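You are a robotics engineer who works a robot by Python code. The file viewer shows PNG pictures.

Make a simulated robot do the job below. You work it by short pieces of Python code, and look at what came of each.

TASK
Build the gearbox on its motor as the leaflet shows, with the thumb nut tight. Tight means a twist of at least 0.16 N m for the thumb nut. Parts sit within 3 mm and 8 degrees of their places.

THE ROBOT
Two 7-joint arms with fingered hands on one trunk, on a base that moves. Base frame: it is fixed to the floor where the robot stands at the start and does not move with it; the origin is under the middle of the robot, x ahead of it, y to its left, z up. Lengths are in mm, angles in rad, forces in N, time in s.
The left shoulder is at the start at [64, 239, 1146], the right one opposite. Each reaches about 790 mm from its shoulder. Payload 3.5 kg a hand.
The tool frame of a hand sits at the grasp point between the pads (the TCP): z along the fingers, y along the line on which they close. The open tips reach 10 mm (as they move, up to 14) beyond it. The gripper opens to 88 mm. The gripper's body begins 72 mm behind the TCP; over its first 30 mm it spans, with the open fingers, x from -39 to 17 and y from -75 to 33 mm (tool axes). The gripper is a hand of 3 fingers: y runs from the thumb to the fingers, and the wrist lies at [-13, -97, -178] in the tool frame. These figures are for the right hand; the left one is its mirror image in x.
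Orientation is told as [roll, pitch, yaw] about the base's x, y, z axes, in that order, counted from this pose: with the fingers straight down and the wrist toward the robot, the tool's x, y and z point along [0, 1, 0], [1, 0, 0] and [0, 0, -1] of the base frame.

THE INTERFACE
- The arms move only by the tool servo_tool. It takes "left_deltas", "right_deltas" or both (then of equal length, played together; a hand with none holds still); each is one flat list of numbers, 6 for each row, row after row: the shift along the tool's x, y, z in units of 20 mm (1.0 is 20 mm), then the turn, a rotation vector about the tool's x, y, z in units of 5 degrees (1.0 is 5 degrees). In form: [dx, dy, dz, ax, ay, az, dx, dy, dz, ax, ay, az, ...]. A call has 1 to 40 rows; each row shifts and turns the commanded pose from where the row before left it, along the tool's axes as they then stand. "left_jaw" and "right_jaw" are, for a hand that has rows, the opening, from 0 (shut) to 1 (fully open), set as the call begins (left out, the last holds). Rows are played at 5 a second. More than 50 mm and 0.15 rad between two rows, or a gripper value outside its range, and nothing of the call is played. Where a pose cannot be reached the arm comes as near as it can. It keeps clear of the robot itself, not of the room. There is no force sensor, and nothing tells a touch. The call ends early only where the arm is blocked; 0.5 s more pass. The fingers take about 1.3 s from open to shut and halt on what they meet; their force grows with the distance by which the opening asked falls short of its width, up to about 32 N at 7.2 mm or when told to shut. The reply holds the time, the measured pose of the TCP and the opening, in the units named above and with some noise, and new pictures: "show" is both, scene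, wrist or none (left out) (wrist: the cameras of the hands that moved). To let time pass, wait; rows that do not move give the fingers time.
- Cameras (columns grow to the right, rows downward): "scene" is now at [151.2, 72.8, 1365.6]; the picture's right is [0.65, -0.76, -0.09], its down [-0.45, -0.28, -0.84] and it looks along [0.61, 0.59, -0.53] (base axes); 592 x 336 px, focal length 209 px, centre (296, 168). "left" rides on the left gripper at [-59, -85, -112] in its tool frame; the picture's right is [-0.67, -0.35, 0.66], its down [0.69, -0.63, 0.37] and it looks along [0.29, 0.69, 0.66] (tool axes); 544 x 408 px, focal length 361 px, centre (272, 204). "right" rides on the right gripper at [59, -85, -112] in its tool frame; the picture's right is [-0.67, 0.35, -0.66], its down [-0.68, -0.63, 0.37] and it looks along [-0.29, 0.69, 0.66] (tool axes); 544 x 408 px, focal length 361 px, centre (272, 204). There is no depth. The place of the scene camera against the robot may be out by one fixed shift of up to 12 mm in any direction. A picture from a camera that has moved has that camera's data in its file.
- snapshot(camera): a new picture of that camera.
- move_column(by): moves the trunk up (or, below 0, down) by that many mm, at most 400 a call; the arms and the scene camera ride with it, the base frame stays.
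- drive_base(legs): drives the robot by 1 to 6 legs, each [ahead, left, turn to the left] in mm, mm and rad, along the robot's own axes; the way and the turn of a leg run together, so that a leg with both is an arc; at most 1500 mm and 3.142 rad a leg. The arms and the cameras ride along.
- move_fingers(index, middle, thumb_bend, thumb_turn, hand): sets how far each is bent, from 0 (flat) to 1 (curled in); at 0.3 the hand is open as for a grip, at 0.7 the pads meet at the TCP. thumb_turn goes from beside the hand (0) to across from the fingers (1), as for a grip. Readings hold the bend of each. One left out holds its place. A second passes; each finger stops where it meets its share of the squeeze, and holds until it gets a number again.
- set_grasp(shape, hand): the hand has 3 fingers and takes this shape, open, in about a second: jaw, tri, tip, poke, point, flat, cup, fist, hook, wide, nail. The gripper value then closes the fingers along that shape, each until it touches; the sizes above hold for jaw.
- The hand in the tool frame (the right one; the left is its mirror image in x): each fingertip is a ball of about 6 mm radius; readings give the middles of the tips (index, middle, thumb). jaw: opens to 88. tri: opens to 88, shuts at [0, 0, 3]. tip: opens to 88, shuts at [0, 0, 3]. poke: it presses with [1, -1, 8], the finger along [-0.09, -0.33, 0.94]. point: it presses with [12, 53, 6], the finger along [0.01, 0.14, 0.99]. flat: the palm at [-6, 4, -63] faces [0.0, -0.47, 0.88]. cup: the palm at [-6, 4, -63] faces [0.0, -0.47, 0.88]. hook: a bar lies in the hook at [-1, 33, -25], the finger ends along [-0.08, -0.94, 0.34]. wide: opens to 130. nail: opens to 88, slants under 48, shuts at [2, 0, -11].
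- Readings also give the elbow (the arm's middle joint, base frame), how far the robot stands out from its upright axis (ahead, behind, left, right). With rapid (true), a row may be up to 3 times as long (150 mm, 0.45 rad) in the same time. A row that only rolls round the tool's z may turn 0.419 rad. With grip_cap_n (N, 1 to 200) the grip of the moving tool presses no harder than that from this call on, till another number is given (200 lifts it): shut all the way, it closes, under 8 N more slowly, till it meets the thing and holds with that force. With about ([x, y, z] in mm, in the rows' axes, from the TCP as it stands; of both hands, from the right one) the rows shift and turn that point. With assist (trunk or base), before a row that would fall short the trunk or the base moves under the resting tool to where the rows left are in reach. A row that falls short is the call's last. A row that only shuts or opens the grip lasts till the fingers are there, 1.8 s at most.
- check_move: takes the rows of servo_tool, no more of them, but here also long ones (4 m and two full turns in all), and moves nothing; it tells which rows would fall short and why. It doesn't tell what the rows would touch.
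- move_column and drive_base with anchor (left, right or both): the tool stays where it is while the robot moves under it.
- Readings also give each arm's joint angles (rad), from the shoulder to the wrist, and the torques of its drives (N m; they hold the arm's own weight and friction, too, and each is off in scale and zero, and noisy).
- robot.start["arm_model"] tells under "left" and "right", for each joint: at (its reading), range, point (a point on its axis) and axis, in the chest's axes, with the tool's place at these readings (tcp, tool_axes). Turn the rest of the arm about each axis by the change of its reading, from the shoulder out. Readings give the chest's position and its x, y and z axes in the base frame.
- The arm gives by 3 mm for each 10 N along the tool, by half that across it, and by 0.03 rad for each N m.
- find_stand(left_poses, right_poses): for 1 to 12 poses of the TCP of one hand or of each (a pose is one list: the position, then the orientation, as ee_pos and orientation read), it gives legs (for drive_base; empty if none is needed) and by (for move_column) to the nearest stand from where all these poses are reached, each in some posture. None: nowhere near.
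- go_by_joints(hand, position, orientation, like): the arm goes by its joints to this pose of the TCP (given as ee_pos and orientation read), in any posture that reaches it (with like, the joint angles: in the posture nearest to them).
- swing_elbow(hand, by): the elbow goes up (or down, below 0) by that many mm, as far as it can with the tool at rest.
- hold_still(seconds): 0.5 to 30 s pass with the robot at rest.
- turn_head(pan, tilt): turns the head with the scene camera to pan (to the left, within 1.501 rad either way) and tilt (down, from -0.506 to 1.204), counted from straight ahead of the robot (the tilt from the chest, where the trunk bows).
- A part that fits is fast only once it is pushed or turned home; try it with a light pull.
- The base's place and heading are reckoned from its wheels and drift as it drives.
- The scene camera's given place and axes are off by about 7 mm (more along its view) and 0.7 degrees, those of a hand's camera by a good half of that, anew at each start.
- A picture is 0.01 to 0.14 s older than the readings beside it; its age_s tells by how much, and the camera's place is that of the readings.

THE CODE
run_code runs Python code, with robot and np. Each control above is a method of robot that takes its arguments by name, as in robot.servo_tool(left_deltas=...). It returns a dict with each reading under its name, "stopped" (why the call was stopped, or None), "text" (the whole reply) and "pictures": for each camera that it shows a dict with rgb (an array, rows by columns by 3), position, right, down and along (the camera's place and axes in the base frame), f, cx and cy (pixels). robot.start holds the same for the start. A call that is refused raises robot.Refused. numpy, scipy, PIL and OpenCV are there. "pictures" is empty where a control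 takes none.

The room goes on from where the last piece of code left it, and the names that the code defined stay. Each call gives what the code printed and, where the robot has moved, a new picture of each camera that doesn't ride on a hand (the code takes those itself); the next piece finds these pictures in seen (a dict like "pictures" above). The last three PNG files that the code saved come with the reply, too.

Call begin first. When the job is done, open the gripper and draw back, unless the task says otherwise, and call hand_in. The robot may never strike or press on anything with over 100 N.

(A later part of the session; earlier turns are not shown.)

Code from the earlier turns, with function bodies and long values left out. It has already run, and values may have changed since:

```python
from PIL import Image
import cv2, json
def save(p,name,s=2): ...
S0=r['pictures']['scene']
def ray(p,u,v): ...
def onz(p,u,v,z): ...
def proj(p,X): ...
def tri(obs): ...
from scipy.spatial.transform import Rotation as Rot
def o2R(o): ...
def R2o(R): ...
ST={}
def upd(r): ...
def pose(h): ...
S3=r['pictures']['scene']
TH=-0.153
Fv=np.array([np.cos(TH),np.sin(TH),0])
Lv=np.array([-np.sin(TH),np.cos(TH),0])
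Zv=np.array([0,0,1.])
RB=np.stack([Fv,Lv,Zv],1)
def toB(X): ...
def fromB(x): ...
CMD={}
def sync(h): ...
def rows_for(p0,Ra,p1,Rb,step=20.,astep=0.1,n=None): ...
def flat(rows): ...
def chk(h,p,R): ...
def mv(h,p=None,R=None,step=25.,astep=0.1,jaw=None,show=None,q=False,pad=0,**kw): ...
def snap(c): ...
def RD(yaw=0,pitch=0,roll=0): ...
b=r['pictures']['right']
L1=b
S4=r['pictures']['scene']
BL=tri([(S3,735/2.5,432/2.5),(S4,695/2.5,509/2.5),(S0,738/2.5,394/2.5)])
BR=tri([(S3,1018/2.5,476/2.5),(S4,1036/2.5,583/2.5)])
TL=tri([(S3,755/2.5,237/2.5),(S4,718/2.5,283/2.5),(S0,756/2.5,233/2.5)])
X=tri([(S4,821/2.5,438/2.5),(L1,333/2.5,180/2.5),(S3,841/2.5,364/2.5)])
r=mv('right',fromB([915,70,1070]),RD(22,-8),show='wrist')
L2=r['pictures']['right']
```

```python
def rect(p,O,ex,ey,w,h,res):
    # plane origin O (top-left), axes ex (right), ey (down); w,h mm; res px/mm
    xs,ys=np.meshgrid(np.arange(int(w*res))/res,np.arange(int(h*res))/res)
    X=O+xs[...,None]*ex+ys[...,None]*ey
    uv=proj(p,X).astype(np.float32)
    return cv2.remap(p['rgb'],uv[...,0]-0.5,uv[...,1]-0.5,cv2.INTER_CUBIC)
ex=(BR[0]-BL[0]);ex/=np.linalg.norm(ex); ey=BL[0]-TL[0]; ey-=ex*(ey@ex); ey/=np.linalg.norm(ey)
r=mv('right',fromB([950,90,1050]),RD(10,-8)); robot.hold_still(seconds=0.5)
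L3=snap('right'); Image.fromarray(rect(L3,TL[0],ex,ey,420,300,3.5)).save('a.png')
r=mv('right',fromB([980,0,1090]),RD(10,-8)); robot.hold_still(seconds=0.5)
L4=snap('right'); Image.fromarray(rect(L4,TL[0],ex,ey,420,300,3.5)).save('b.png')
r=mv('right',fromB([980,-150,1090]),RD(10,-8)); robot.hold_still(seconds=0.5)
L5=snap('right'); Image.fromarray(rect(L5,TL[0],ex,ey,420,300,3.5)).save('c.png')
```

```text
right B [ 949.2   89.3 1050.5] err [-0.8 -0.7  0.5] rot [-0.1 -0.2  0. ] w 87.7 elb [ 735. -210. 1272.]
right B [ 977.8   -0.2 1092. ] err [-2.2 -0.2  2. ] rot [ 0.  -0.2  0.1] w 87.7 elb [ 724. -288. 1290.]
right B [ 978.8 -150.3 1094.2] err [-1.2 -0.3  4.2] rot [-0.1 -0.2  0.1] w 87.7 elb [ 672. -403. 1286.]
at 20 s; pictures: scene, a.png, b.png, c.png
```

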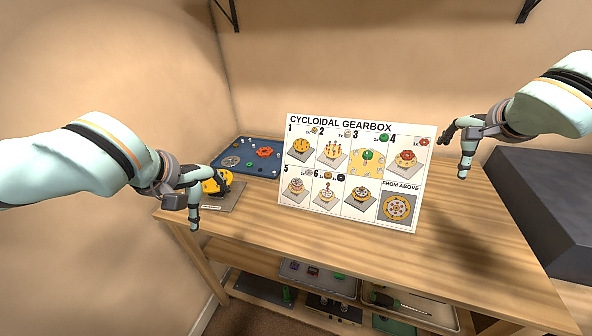

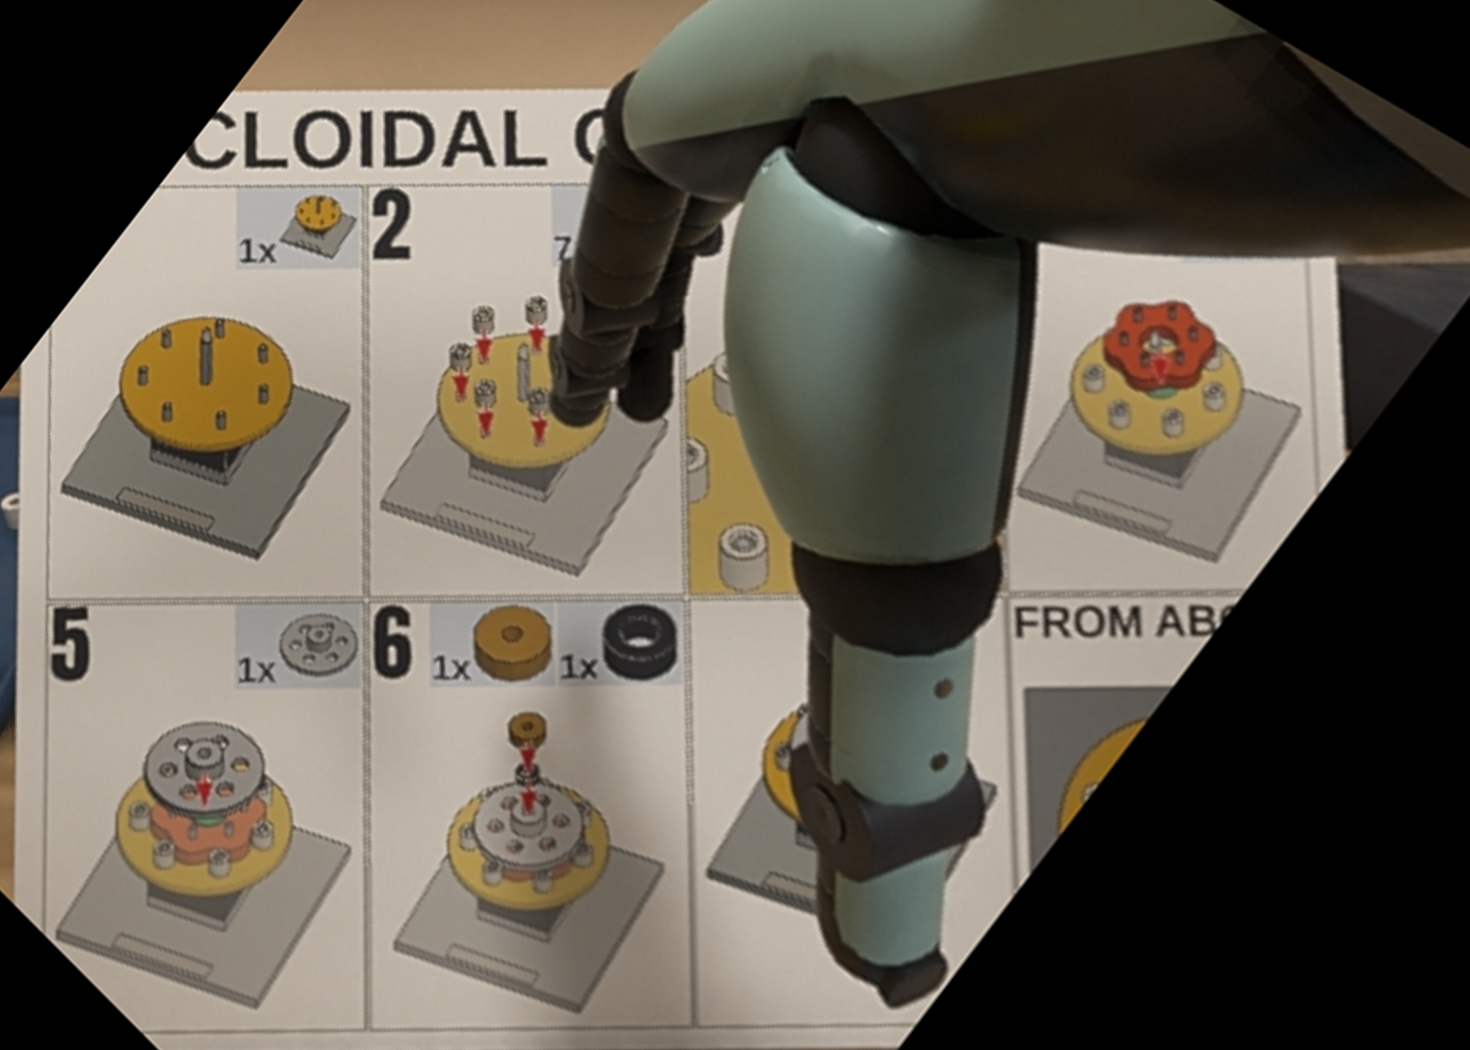

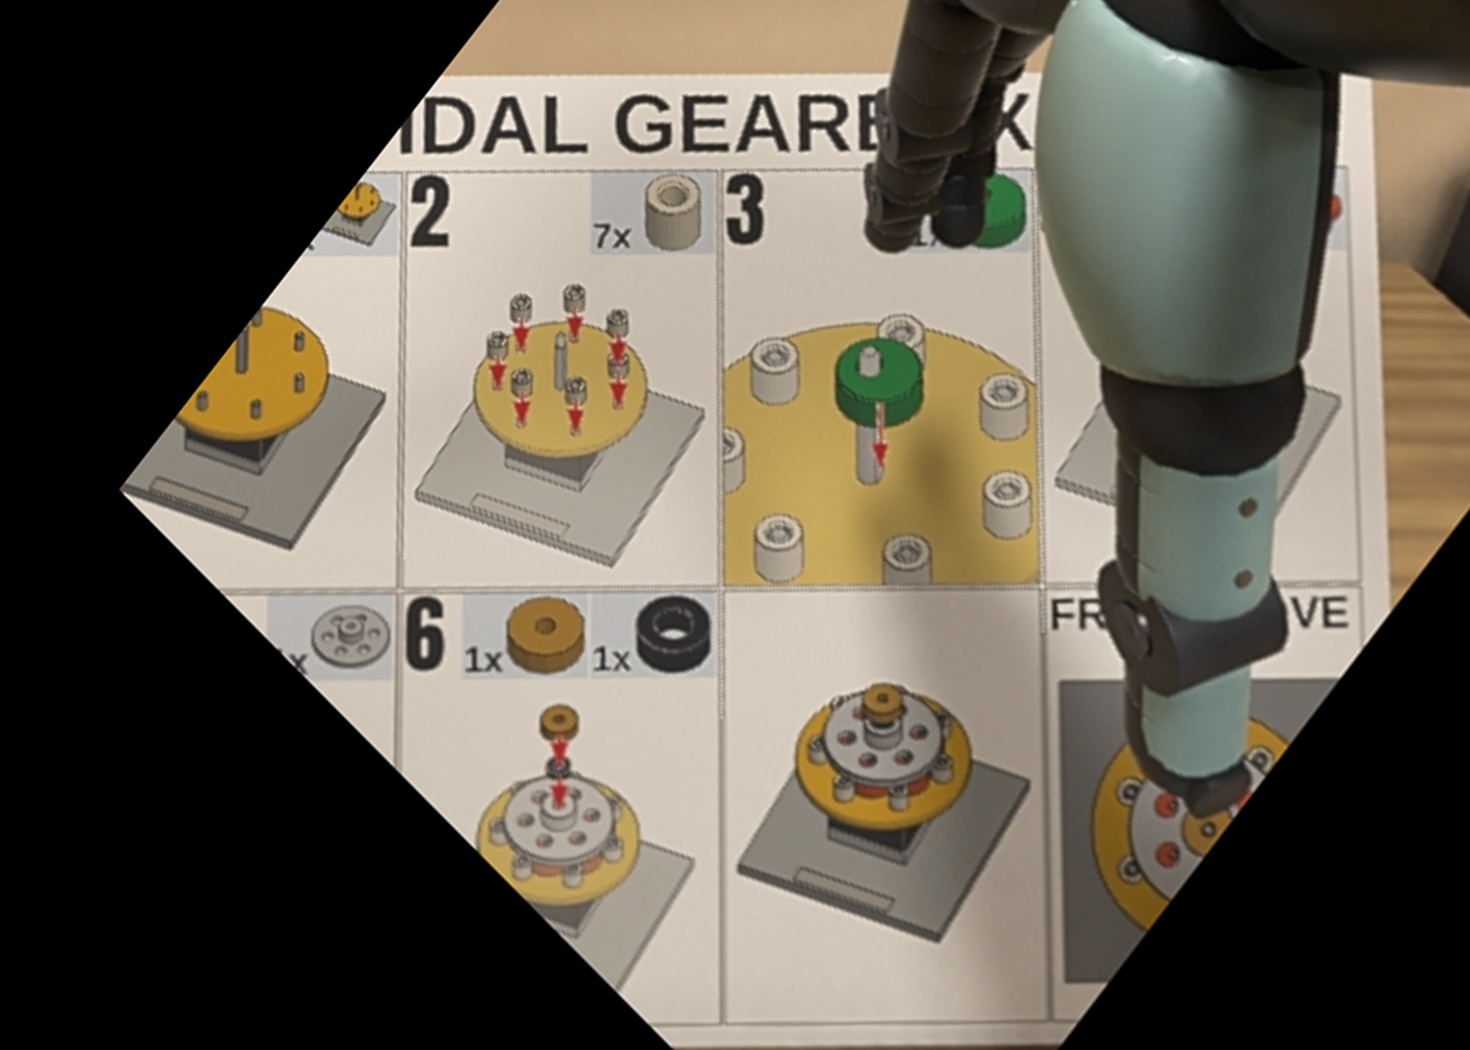

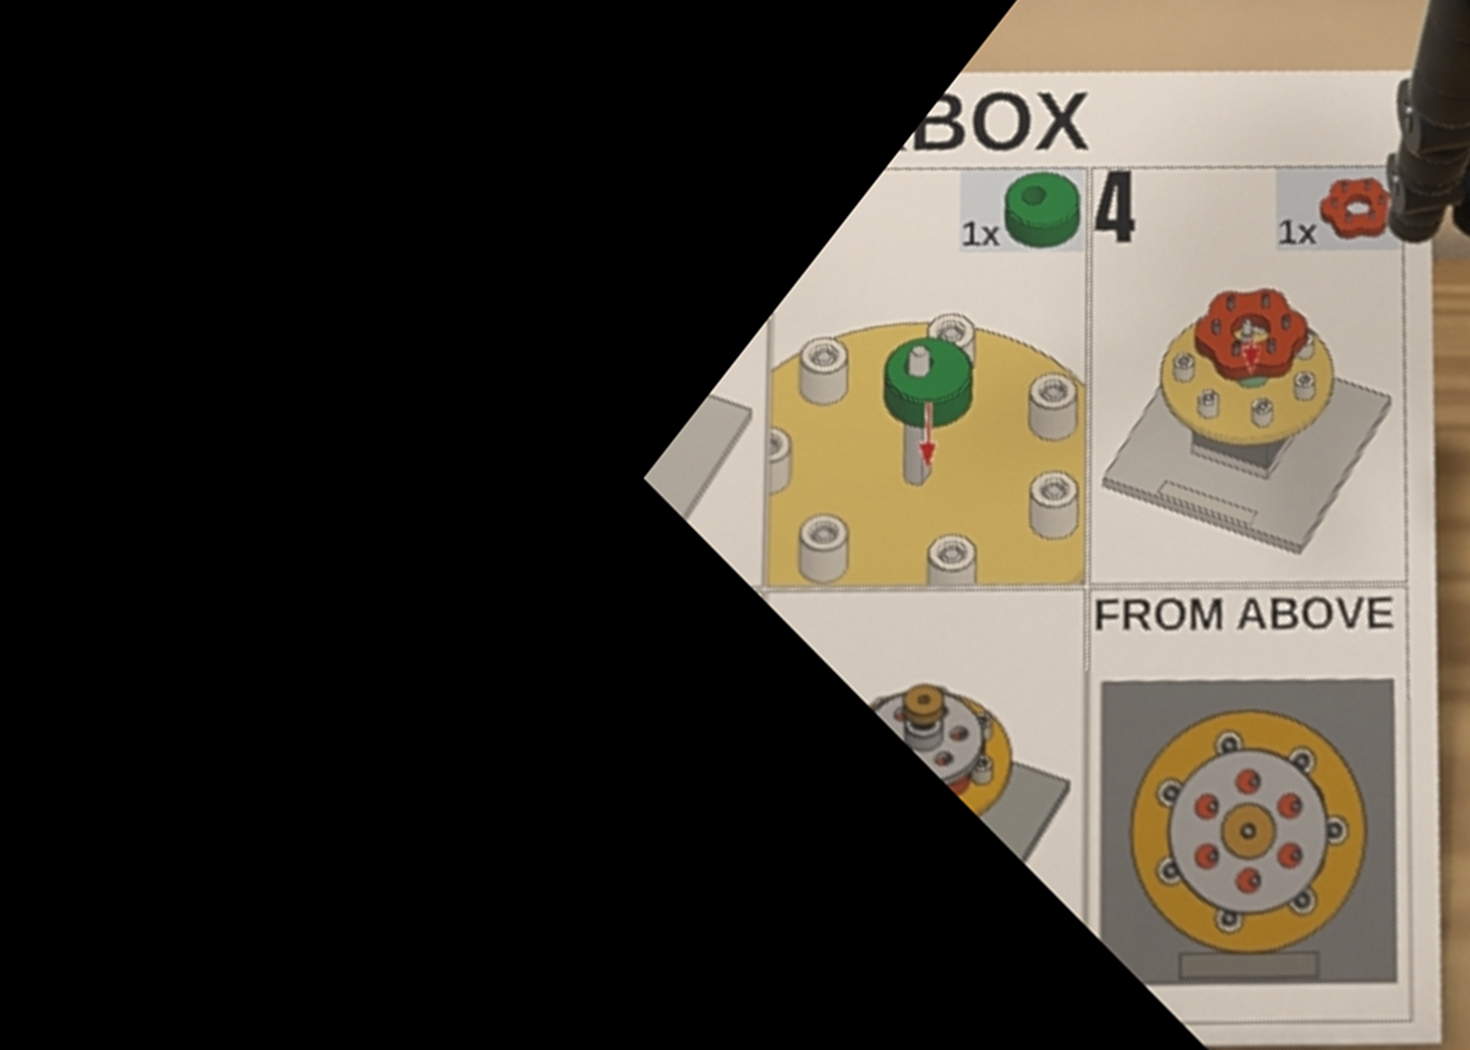

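```python
r=mv('right',fromB([800,-200,1090]),RD(0,0))
r=mv('left',fromB([870,330,1080]),RD(0,0))
print(ST['stands out'])
robot.hold_still(seconds=0.5)
a=snap('left'); save(a,'a.png',2.5); M1=a
for z in (840,):
  for n,(u,v) in dict(disc=(661,379),plate=(576,402),cam=(624,410),sp=(651,424),nut=(590,363),r1=(607,352),r2=(626,350),r3=(635,365),r4=(697,387),r5=(687,431)).items():
    print(n,toB(onz(S4,u/2.5,v/2.5,z+10)))
```

```text
right B [ 797.3 -201.6 1091.5] err [-2.7 -1.6  1.5] rot [-0.2 -0.1  0.3] w 87.7 elb [ 575. -476. 1298.]
left B [ 868.5  330.4 1077. ] err [-1.5  0.4 -3. ] rot [-0.1  0.1 -0.2] w 87.9 elb [ 567.  516. 1149.]
[557.0, 264.0, 586.0, 546.0]
disc [1282.01   439.478  850.   ]
plate [1176.477  554.676  850.   ]
cam [1175.24   460.223  850.   ]
sp [1150.212  397.96   850.   ]
nut [1303.356  601.181  850.   ]
r1 [1350.94   589.963  850.   ]
r2 [1367.423  555.629  850.   ]
r3 [1317.098  510.253  850.   ]
r4 [1272.443  364.495  850.   ]
r5 [1147.414  333.402  850.   ]
at 25 s; pictures: scene, a.png
```

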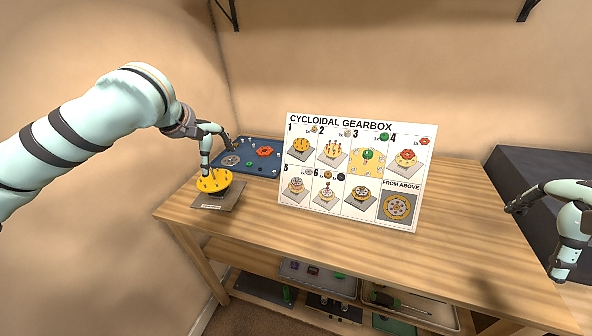

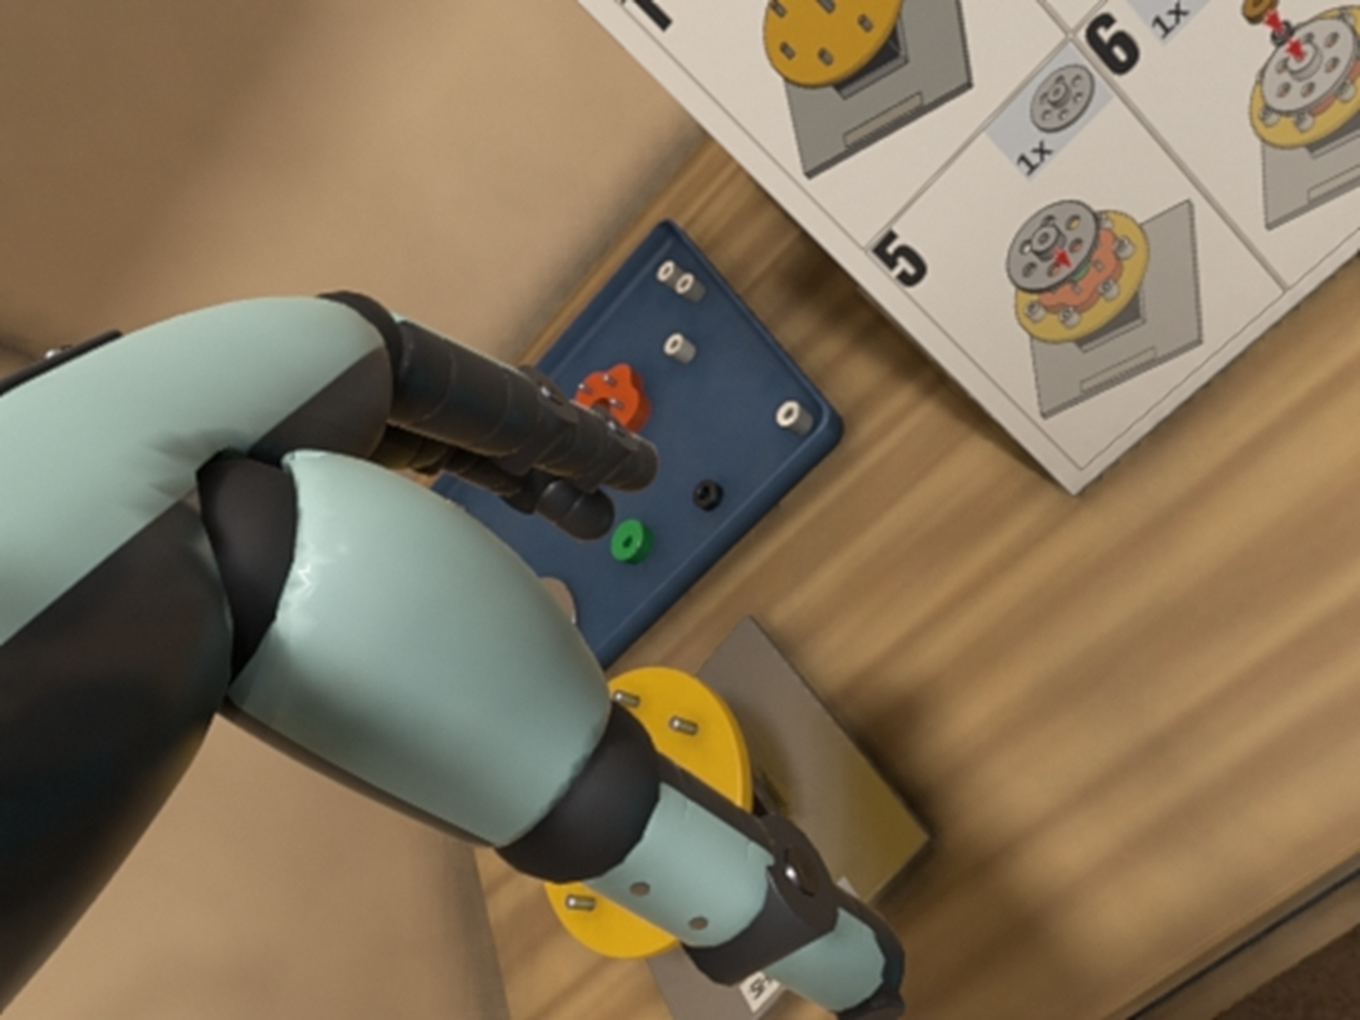

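```python
def P(b,yaw=0,pitch=0,roll=0): return [float(x) for x in list(fromB(b))+list(R2o(RD(yaw,pitch,roll)))]
pts=[(1370,560,860),(1350,590,860),(1370,350,860),(1147,333,860),(1010,490,960),(1010,490,920)]
print(toB(ST['robot x, y, heading'][:2]+[0]))
for yaw in (-30,0,20,40):
    print('L',yaw,robot.find_stand(left_poses=[P(p,yaw) for p in pts])['text'])
for yaw in (0,30,60):
    print('R',yaw,robot.find_stand(right_poses=[P(p,yaw) for p in pts])['text'])
```

```text
[379.922   1.418   0.   ]
L -30 legs: [[225.0, 300.0, 0.0], [0.0, 0.0, -0.262]]
by: -200.0
L 0 legs: [[225.0, 225.0, 0.0], [0.0, 0.0, -0.262]]
by: -200.0
L 20 legs: [[225.0, 150.0, 0.0], [0.0, 0.0, -0.262]]
by: -200.0
L 40 legs: [[225.0, 150.0, 0.0], [0.0, 0.0, -0.262]]
by: -200.0
R 0 legs: [[150.0, 300.0, 0.0], [0.0, 0.0, 1.047]]
by: -200.0
R 30 legs: [[225.0, 150.0, 0.0], [0.0, 0.0, 1.571]]
by: -200.0
R 60 legs: [[225.0, 150.0, 0.0], [0.0, 0.0, 1.571]]
by: -200.0
at 25 s; pictures: scene
```

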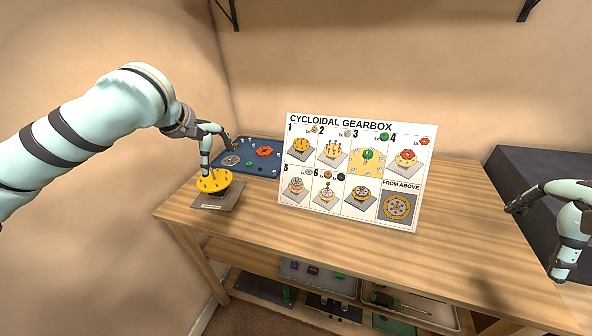

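```python
def info():
    print('base',toB(ST['robot x, y, heading'][:2]+[0]).round(0)[:2],'hd',round(np.degrees(ST['robot x, y, heading'][2]-TH),1),'chest',toB(ST['chest position']).round(0),'x',toB(ST['chest axes'][0]),'trunk',ST['trunk travel left (down, up)'],'out',ST['stands out'])
    for h in('left','right'): print(' ',h,toB(pose(h)[0]).round(1),'ori',np.degrees(R2o(RB.T@pose(h)[1])).round(1),'elb',toB(ST[h+'_elbow']).round(0),'q',ST[h+'_joint angles'])
info()
r=upd(robot.move_column(by=-100,anchor='both')); info()
r=upd(robot.move_column(by=-100,anchor='both')); info()
sync('left');sync('right')
```

```text
base [380.   1.] hd 0.3 chest [ 394.    2. 1148.] x [ 0.99   0.005 -0.144] trunk [-225.0, 230.0] out [557.0, 264.0, 586.0, 546.0]
  left [ 868.5  330.4 1077. ] ori [-0.1  0.1 -0.2] elb [ 567.  516. 1149.] q [0.904, 1.443, -0.316, 2.035, 1.831, -1.77, 1.299]
  right [ 797.1 -201.6 1091.7] ori [-0.2 -0.1  0.3] elb [ 577. -471. 1297.] q [2.15, 1.552, -1.621, 2.403, -2.175, 1.489, -2.206]
base [380.   1.] hd 0.3 chest [ 436.    2. 1038.] x [ 0.959  0.005 -0.285] trunk [-125.0, 330.0] out [557.0, 264.0, 579.0, 541.0]
  left [ 870.4  330.8 1078.9] ori [-0.1  0.  -0.2] elb [ 598.  513. 1102.] q [1.333, 1.628, -0.302, 1.986, 2.234, -2.026, 1.414]
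  right [ 796.9 -201.  1093.6] ori [-0.2 -0.2  0.3] elb [ 596. -472. 1202.] q [2.536, 1.623, -1.44, 2.29, -1.972, 1.854, -2.51]
base [380.   1.] hd 0.3 chest [490.   4. 918.] x [ 0.887  0.005 -0.462] trunk [-25.0, 430.0] out [556.0, 264.0, 557.0, 517.0]
  left [ 868.3  329.7 1080.6] ori [-0.2 -0.2 -0.2] elb [ 665.  490. 1036.] q [2.236, 1.635, -0.641, 1.768, 2.779, -2.635, 1.796]
  right [ 796.1 -201.7 1093.8] ori [-0.2 -0.5  0.2] elb [ 651. -450. 1112.] q [2.976, 1.513, -1.3, 1.977, -2.126, 2.45, -2.943]
at 29 s; pictures: scene
```

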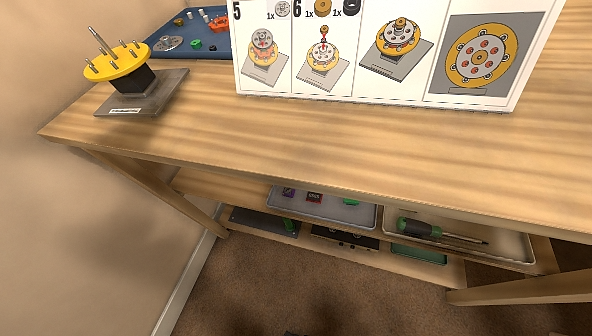

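```python
import time
S5=seen['scene']; save(S5,'a.png',2.5)
r=upd(robot.move_column(by=170,anchor='both')); info(); sync('left');sync('right')
r=upd(robot.turn_head(pan=0.5,tilt=0.8)); S6=snap('scene'); save(S6,'b.png',2.5)
```

```text
base [380.   1.] hd 0.3 chest [ 405.    2. 1116.] x [ 0.984  0.005 -0.181] trunk [-195.0, 260.0] out [557.0, 264.0, 585.0, 548.0]
  left [ 869.   329.9 1076.7] ori [-0.1  0.1 -0.3] elb [ 577.  518. 1134.] q [0.988, 1.487, -0.276, 2.035, 1.943, -1.85, 1.335]
  right [ 798.2 -201.7 1092.7] ori [-0.3 -0.1  0.2] elb [ 584. -475. 1257.] q [2.115, 1.581, -1.407, 2.388, -2.126, 1.637, -2.32]
at 33 s; pictures: scene, a.png, b.png
```

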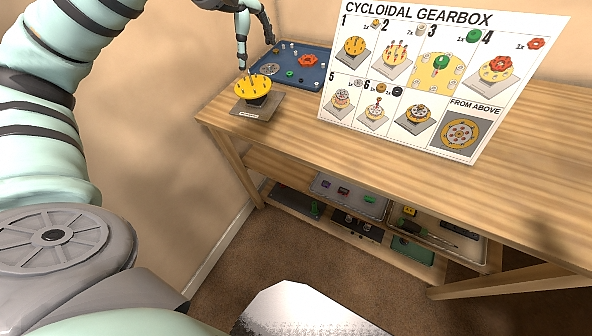

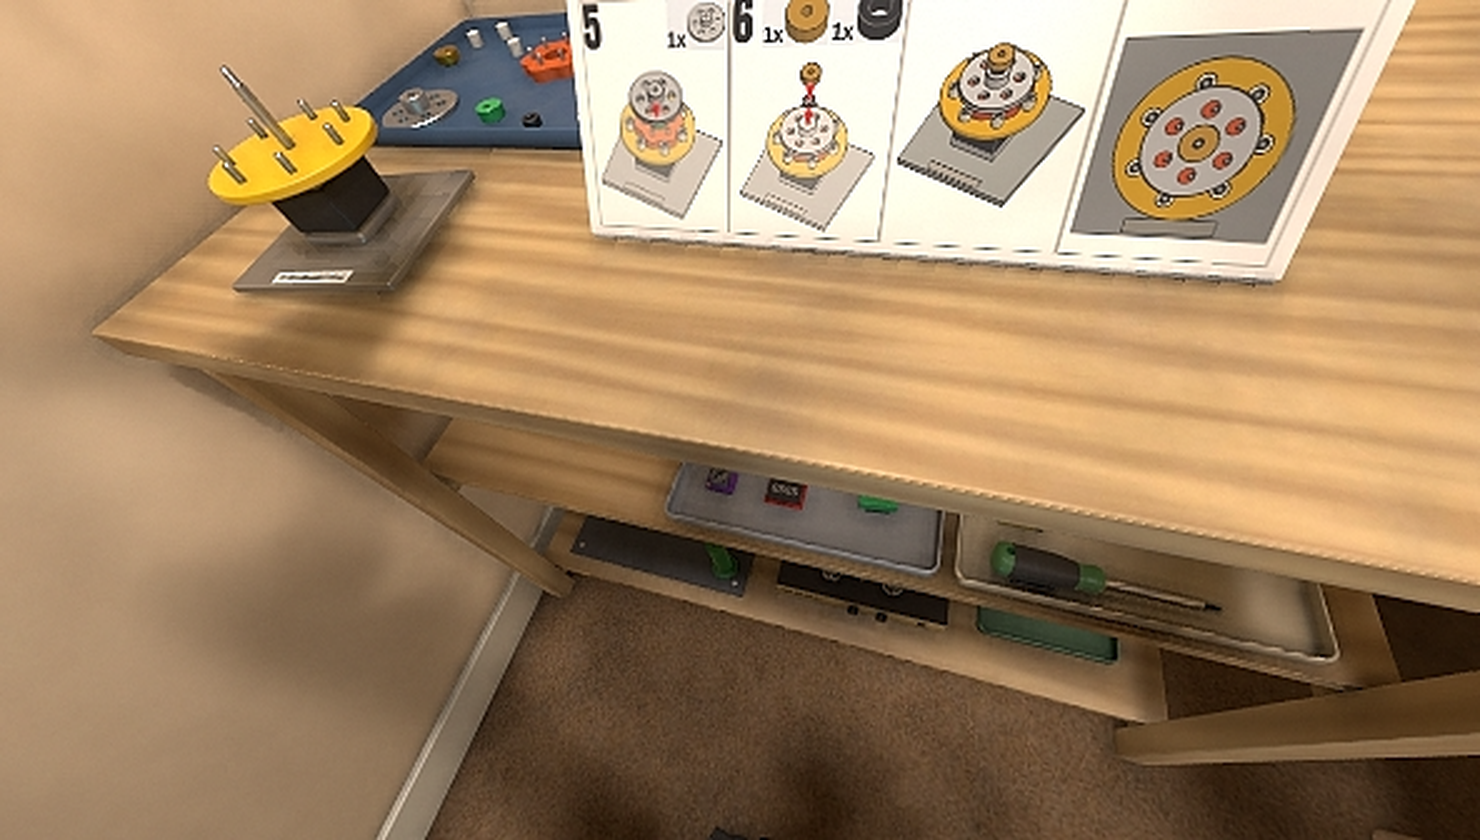

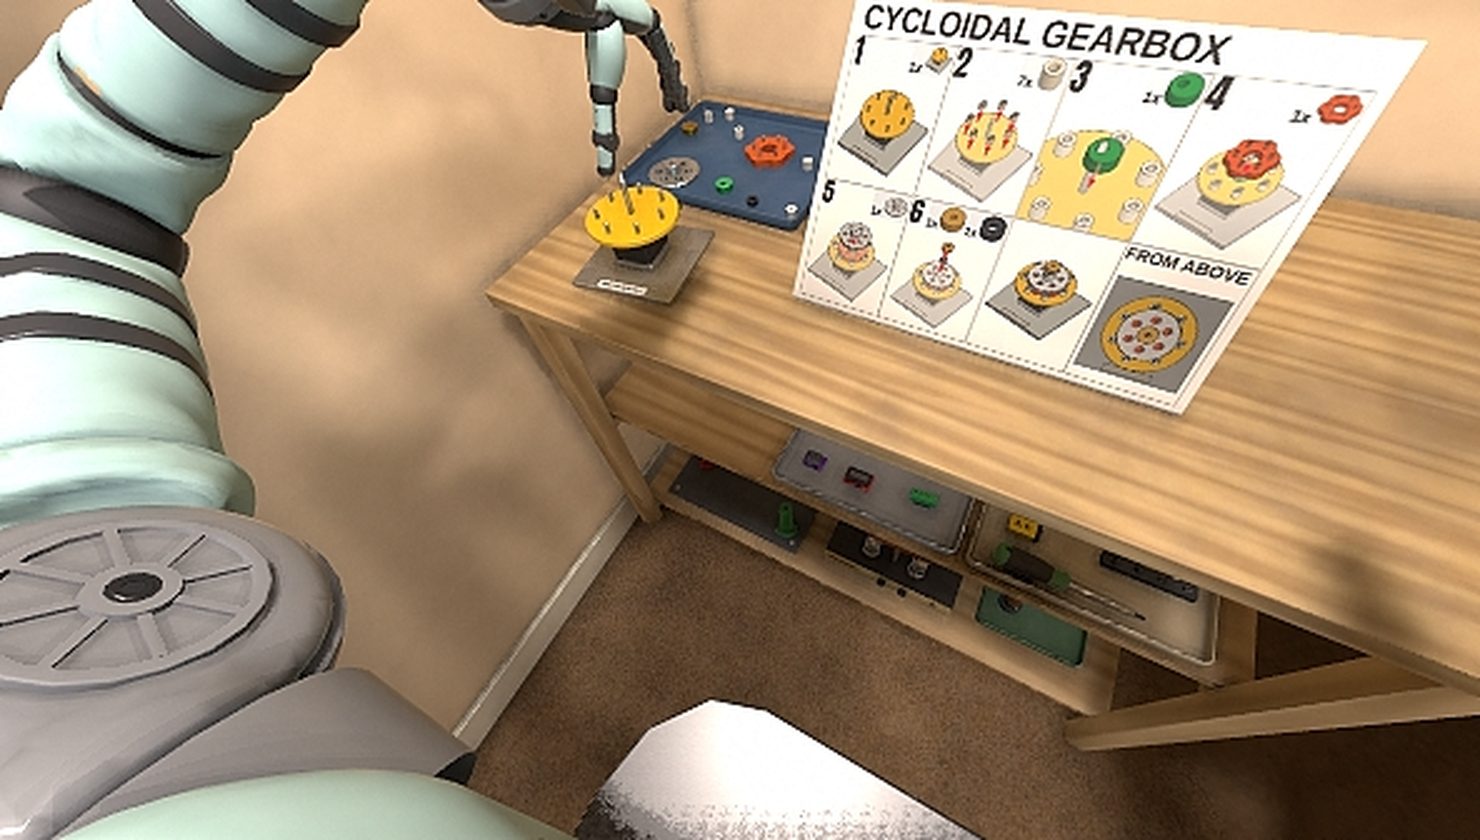

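```python
for n,(a5,a6) in dict(benchFL=((92,333),(486,293)),shaft=((224,68),(623,175)),plFL=((234,286),(572,283)),plFR=((390,288),(670,303)),plBR=((474,171),(714,231)),nut=((446,53),(689,127)),r1=((473,34),(709,113)),r2=((502,26),(730,111)),cam=((489,104),(724,183)),trayBL=((466,19),(705,101)),leafBL=((592,236),(793,296)),leafBR=((1281,280),(1183,413)),leg=((556,598),(648,524))).items():
    X,e=tri([(S5,a5[0]/2.5,a5[1]/2.5),(S6,a6[0]/2.5,a6[1]/2.5)]); print(n,toB(X).round(0),e)
for (u,v) in ((645,505),(470,745)): print('wallfoot',toB(onz(S6,u/2.5,v/2.5,0)))
for (u,v) in ((625,495),(455,728)): print('walltop',toB(onz(S6,u/2.5,v/2.5,80)))
print(toB(onz(S5,92/2.5,333/2.5,840)),toB(onz(S5,1480/2.5,583/2.5,840)))
AM=robot.start['arm_model']
def fk(h,q):
    m=AM[h]; T=np.eye(4); pts=[]
    for i in range(7):
        a=np.array(m['axis'][i]);a/=np.linalg.norm(a); p=np.array(m['point'][i])
        pts.append(T[:3,:3]@p+T[:3,3])
        Ri=Rot.from_rotvec(a*(q[i]-m['at'][i])).as_matrix(); Ti=np.eye(4);Ti[:3,:3]=Ri;Ti[:3,3]=p-Ri@p
        T=T@Ti
    return T[:3,:3]@np.array(m['tcp'])+T[:3,3], T[:3,:3]@np.array(m['tool_axes']).T, np.array(pts)
C=np.array(ST['chest position']);CA=np.array(ST['chest axes']).T
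p,R,pts=fk('left',ST['left_joint angles']); print(C+CA@p,ST['left_ee_pos'],C+CA@pts[3],ST['left_elbow'])
print((pts-p)@R)
```

```text
benchFL [845. 662. 831.] [array([ 0.1, -1. ]), array([-0.1,  0.6])]
shaft [982. 479. 964.] [array([ 0.4, -1.5]), array([-0.5,  0.8])]
plFL [905. 551. 839.] [array([ 0.1, -0.7]), array([-0.1,  0.4])]
plFR [923. 403. 839.] [array([ 0.3, -1.8]), array([-0.4,  1. ])]
plBR [1079.  429.  837.] [array([ 0.4, -0.9]), array([-0.4,  0.5])]
nut [1307.  610.  849.] [array([ 0.3, -0.5]), array([-0.3,  0.3])]
r1 [1355.  598.  852.] [array([ 0.5, -0.9]), array([-0.5,  0.5])]
r2 [1373.  565.  852.] [array([ 0.5, -0.8]), array([-0.5,  0.5])]
cam [1176.  465.  850.] [array([ 0.2, -0.4]), array([-0.2,  0.3])]
trayBL [1376.  617.  861.] [array([ 0.4, -0.7]), array([-0.4,  0.4])]
leafBL [998. 266. 838.] [array([ 0.6, -1.5]), array([-0.6,  0.8])]
leafBR [1000. -162.  834.] [array([-0.7, -1.4]), array([0.2, 0.9])]
leg [867. 621.  44.] [array([-0.2, -0.5]), array([0.1, 0.4])]
wallfoot [923.724 683.179   0.   ]
wallfoot [270.274 704.804   0.   ]
walltop [900.41  708.972  80.   ]
walltop [293.761 715.875  80.   ]
[837.849 634.87  840.   ] [ 827.97  -179.815  840.   ]
[ 905.981  192.95  1081.104] [909.0, 193.4, 1078.3] [ 648.526  422.657 1135.82 ] [648.3, 422.8, 1134.5]
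[[-155.776 -425.561  -29.452]
 [ -90.916 -408.213  -35.061]
 [  -5.179 -379.963  -37.207]
 [ 186.779 -289.957  -55.481]
 [ 145.228 -215.347  -99.119]
 [  12.693  -96.89  -177.817]
 [  12.648  -63.734 -133.918]]
at 33 s; pictures: none, as the robot has not moved
```

```python
r=upd(robot.turn_head(pan=0.0,tilt=1.2)); S7=snap('scene'); save(S7,'a.png',2.5)
r=upd(robot.move_column(by=-150,anchor='both')); S8=snap('scene'); save(S8,'b.png',2.5)
r=upd(robot.move_column(by=150,anchor='both')); info(); sync('left');sync('right')
```

```text
base [380.   1.] hd 0.3 chest [ 405.    2. 1117.] x [ 0.984  0.005 -0.18 ] trunk [-195.0, 260.0] out [558.0, 264.0, 585.0, 548.0]
  left [ 870.5  330.  1078.1] ori [-0.1  0.1 -0.3] elb [ 577.  517. 1135.] q [0.984, 1.484, -0.271, 2.033, 1.941, -1.852, 1.335]
  right [ 798.5 -201.4 1092.3] ori [-0.4 -0.2  0.2] elb [ 585. -481. 1257.] q [2.098, 1.58, -1.391, 2.386, -2.131, 1.642, -2.323]
at 40 s; pictures: scene, a.png, b.png
```

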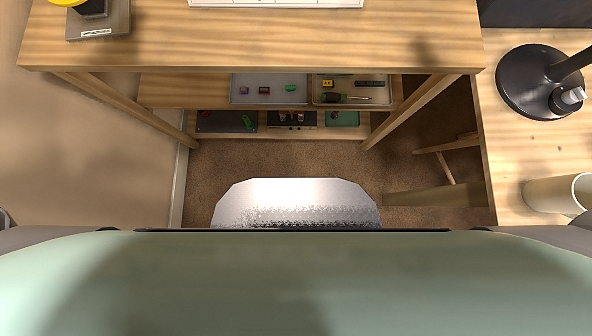

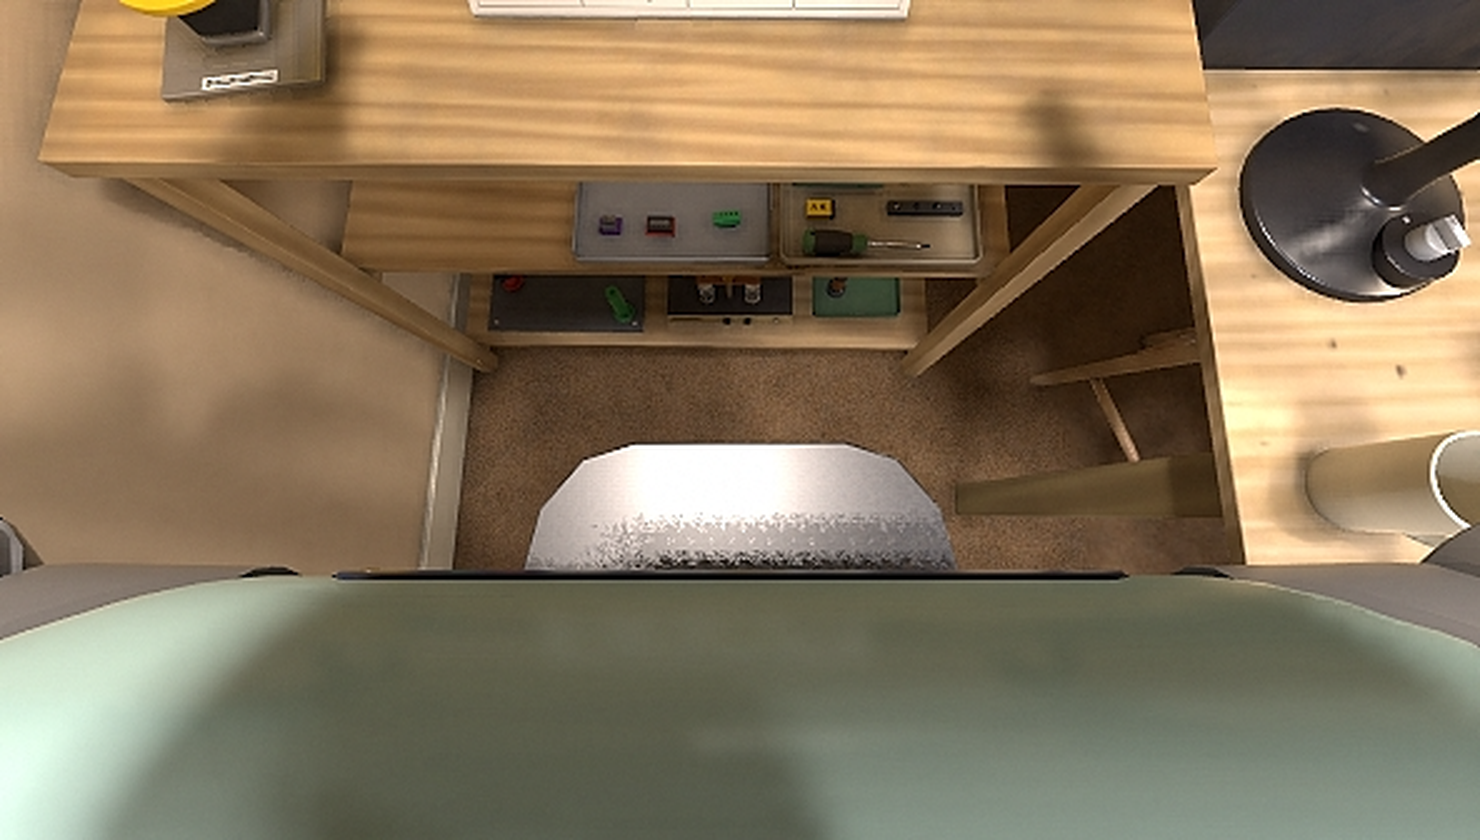

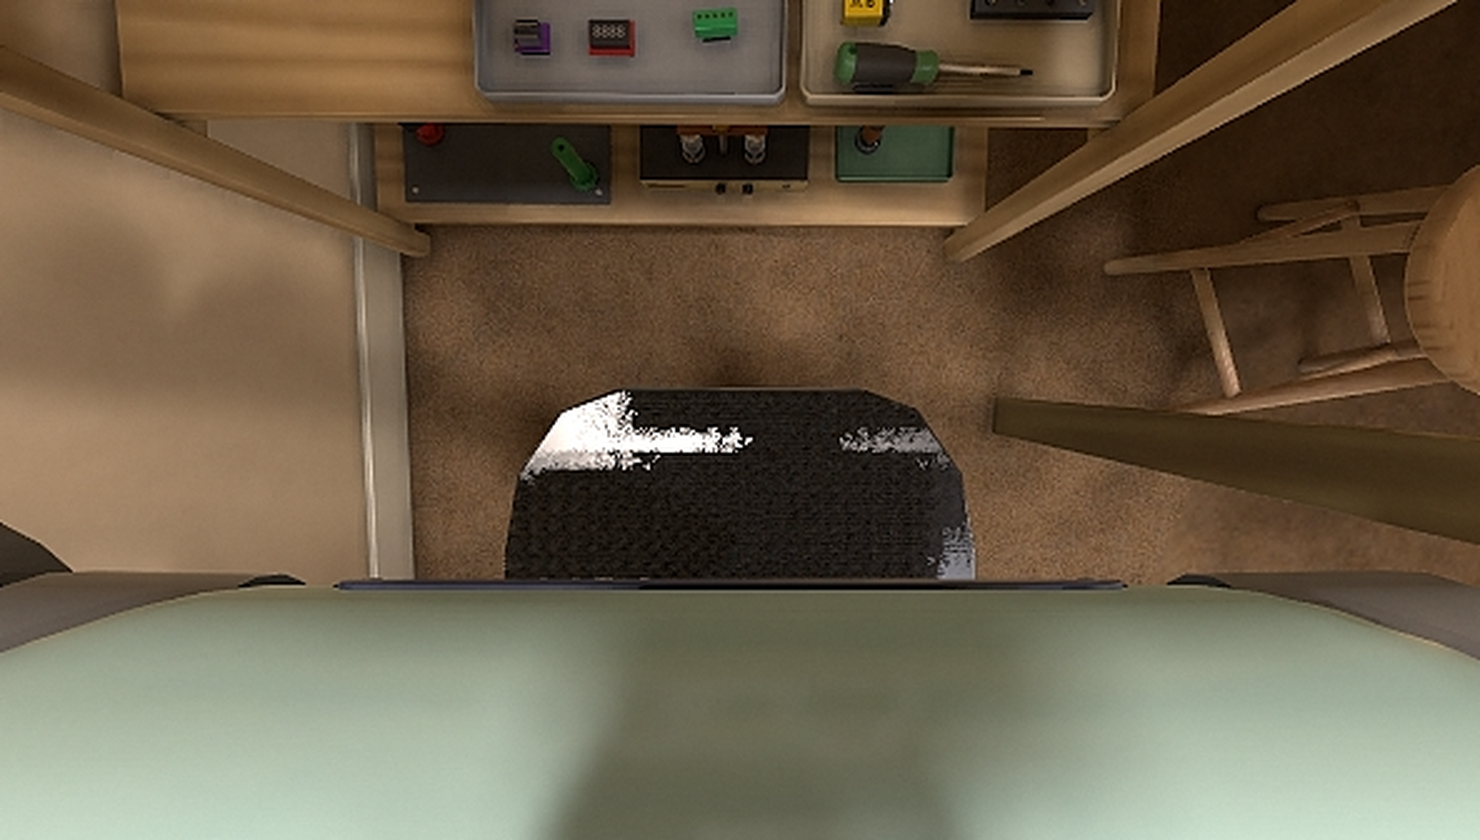

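```python
for n,(a5,a6) in dict(c1=((633,445),(621,391)),c2=((582,461),(563,412)),c3=((540,511),(522,474)),c4=((846,444),(863,391)),c5=((899,462),(917,410)),legL=((492,372),(425,257)),legR=((914,378),(956,263)),shelf=((490,332),(405,202)),desk=((957,484),(996,400)),tray=((600,222),(520,35))).items():
    X,e=tri([(S7,a5[0]/2.5,a5[1]/2.5),(S8,a6[0]/2.5,a6[1]/2.5)]); print(n,toB(X).round(0),e)
for z in (100,150,200): print(z,toB(onz(S7,700/2.5,347/2.5,z)),toB(onz(S8,700/2.5,226/2.5,z)))
for z in (450,500,550): print(z,toB(onz(S7,500/2.5,272/2.5,z)),toB(onz(S8,400/2.5,120/2.5,z)))
print(toB(onz(S8,408/2.5,400/2.5,0)),toB(onz(S8,414/2.5,570/2.5,0)))
print(toB(onz(S7,40/2.5,160/2.5,832)),toB(onz(S7,1216/2.5,170/2.5,832)))
```

```text
c1 [619. 141. 518.] [array([4.3, 0.7]), array([-6.2, -0.8])]
c2 [597. 219. 484.] [array([5.5, 1.3]), array([-7.8, -1.4])]
c3 [522. 282. 456.] [array([6.6, 1.4]), array([-9. , -1.3])]
c4 [ 621. -136.  523.] [array([-3.6,  0.8]), array([ 5.2, -0.9])]
c5 [ 600. -221.  461.] [array([-5.5,  1.3]), array([ 7.6, -1.3])]
legL [862. 602.  47.] [array([0.1, 0.2]), array([-0.2, -0.2])]
legR [ 879. -447.  -51.] [array([-0.2,  0.3]), array([ 0.3, -0.3])]
shelf [915. 549. 184.] [array([-0.1, -0.2]), array([0.2, 0.3])]
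desk [ 598. -499.   42.] [array([-0.6,  0.5]), array([ 0.8, -0.5])]
tray [988. 233. 488.] [array([-0.1,  0.8]), array([-0.1, -1.4])]
100 [910.839  97.671 100.   ] [905.43  75.9  100.  ]
150 [893.914  93.593 150.   ] [890.833  72.105 150.   ]
200 [876.99   89.514 200.   ] [876.236  68.31  200.   ]
450 [922.051 407.231 450.   ] [917.281 385.095 450.   ]
500 [897.17  382.407 500.   ] [893.296 353.661 500.   ]
550 [872.288 357.584 550.   ] [869.312 322.227 550.   ]
[587.63  674.065   0.   ] [235.717 675.609   0.   ]
[841.659 655.971 832.   ] [ 837.526 -437.542  832.   ]
at 40 s; pictures: none, as the robot has not moved
```

```python
CAMT={'left':np.array([-59,-85,-112.]),'right':np.array([59,-85,-112.])}
Rt=RD(90,0)
Rt=Rot.from_rotvec(Lv*np.radians(35)).as_matrix()@Rt
chk('right',fromB([720,-300,1020]),Rt)
print(toB(Rt@np.array([-.29,.69,.66])))
```

```text
right hand would fall short: row 5, 6, 7, 8, 9, 10, 11, 12 (row 5: joint 7 at its end (1 is at the shoulder); short by 12.0 mm and 0.14 rad; another posture of the arm reaches the last pose; with assist the robot looks for a place from which the rows are in reach)
right fingertips at the last pose, as now bent (base frame): [[668.0, -356.0, 1021.0], [678.0, -357.0, 1013.0], [657.0, -455.0, 1019.0]]
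[-0.141  0.69  -0.707]
at 40 s; pictures: scene
```

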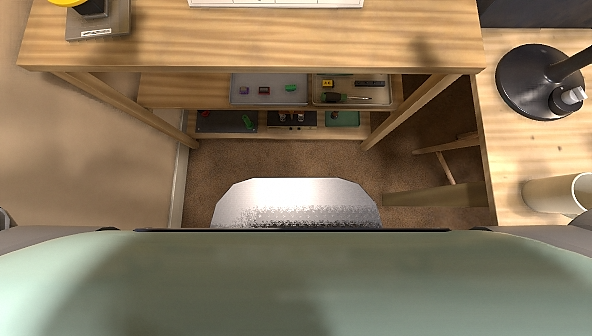

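```python
Rt=Rot.from_rotvec(Lv*np.radians(40)).as_matrix()@RD(25,0)
r=chk('right',fromB([730,-150,1000]),Rt)
print(toB(Rt@np.array([-.29,.69,.66])))
Rt2=Rot.from_rotvec(Lv*np.radians(40)).as_matrix()@RD(-20,0)
r=chk('left',fromB([740,200,1000]),Rt2)
```

```text
every row is in reach
right fingertips at the last pose, as now bent (base frame): [[733.0, -238.0, 972.0], [735.0, -251.0, 967.0], [660.0, -274.0, 1029.0]]
[ 0.149  0.029 -0.986]
every row is in reach
left fingertips at the last pose, as now bent (base frame): [[790.0, 58.0, 970.0], [795.0, 71.0, 966.0], [727.0, 107.0, 1030.0]]
at 40 s; pictures: scene
```

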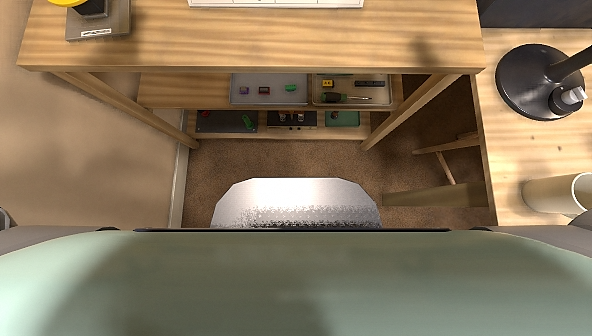

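```python
mv('right',fromB([730,-150,1000]),Rt); robot.hold_still(seconds=0.5); B1=snap('right'); save(B1,'a.png',2)
mv('right',fromB([730,-330,1000]),Rt); robot.hold_still(seconds=0.5); B2=snap('right'); save(B2,'b.png',2)
```

```text
right B [ 728.9 -150.  1000.1] err [-1.1  0.   0.1] rot [ 0.3  0.1 -0.3] w 87.5 elb [ 645. -455. 1224.]
right B [ 728.9 -220.1  998.2] err [ -1.1 109.9  -1.8] rot [ 0.4 -0.  -0.3] w 87.5 elb [ 592. -495. 1210.]
at 45 s; pictures: scene, a.png, b.png
```

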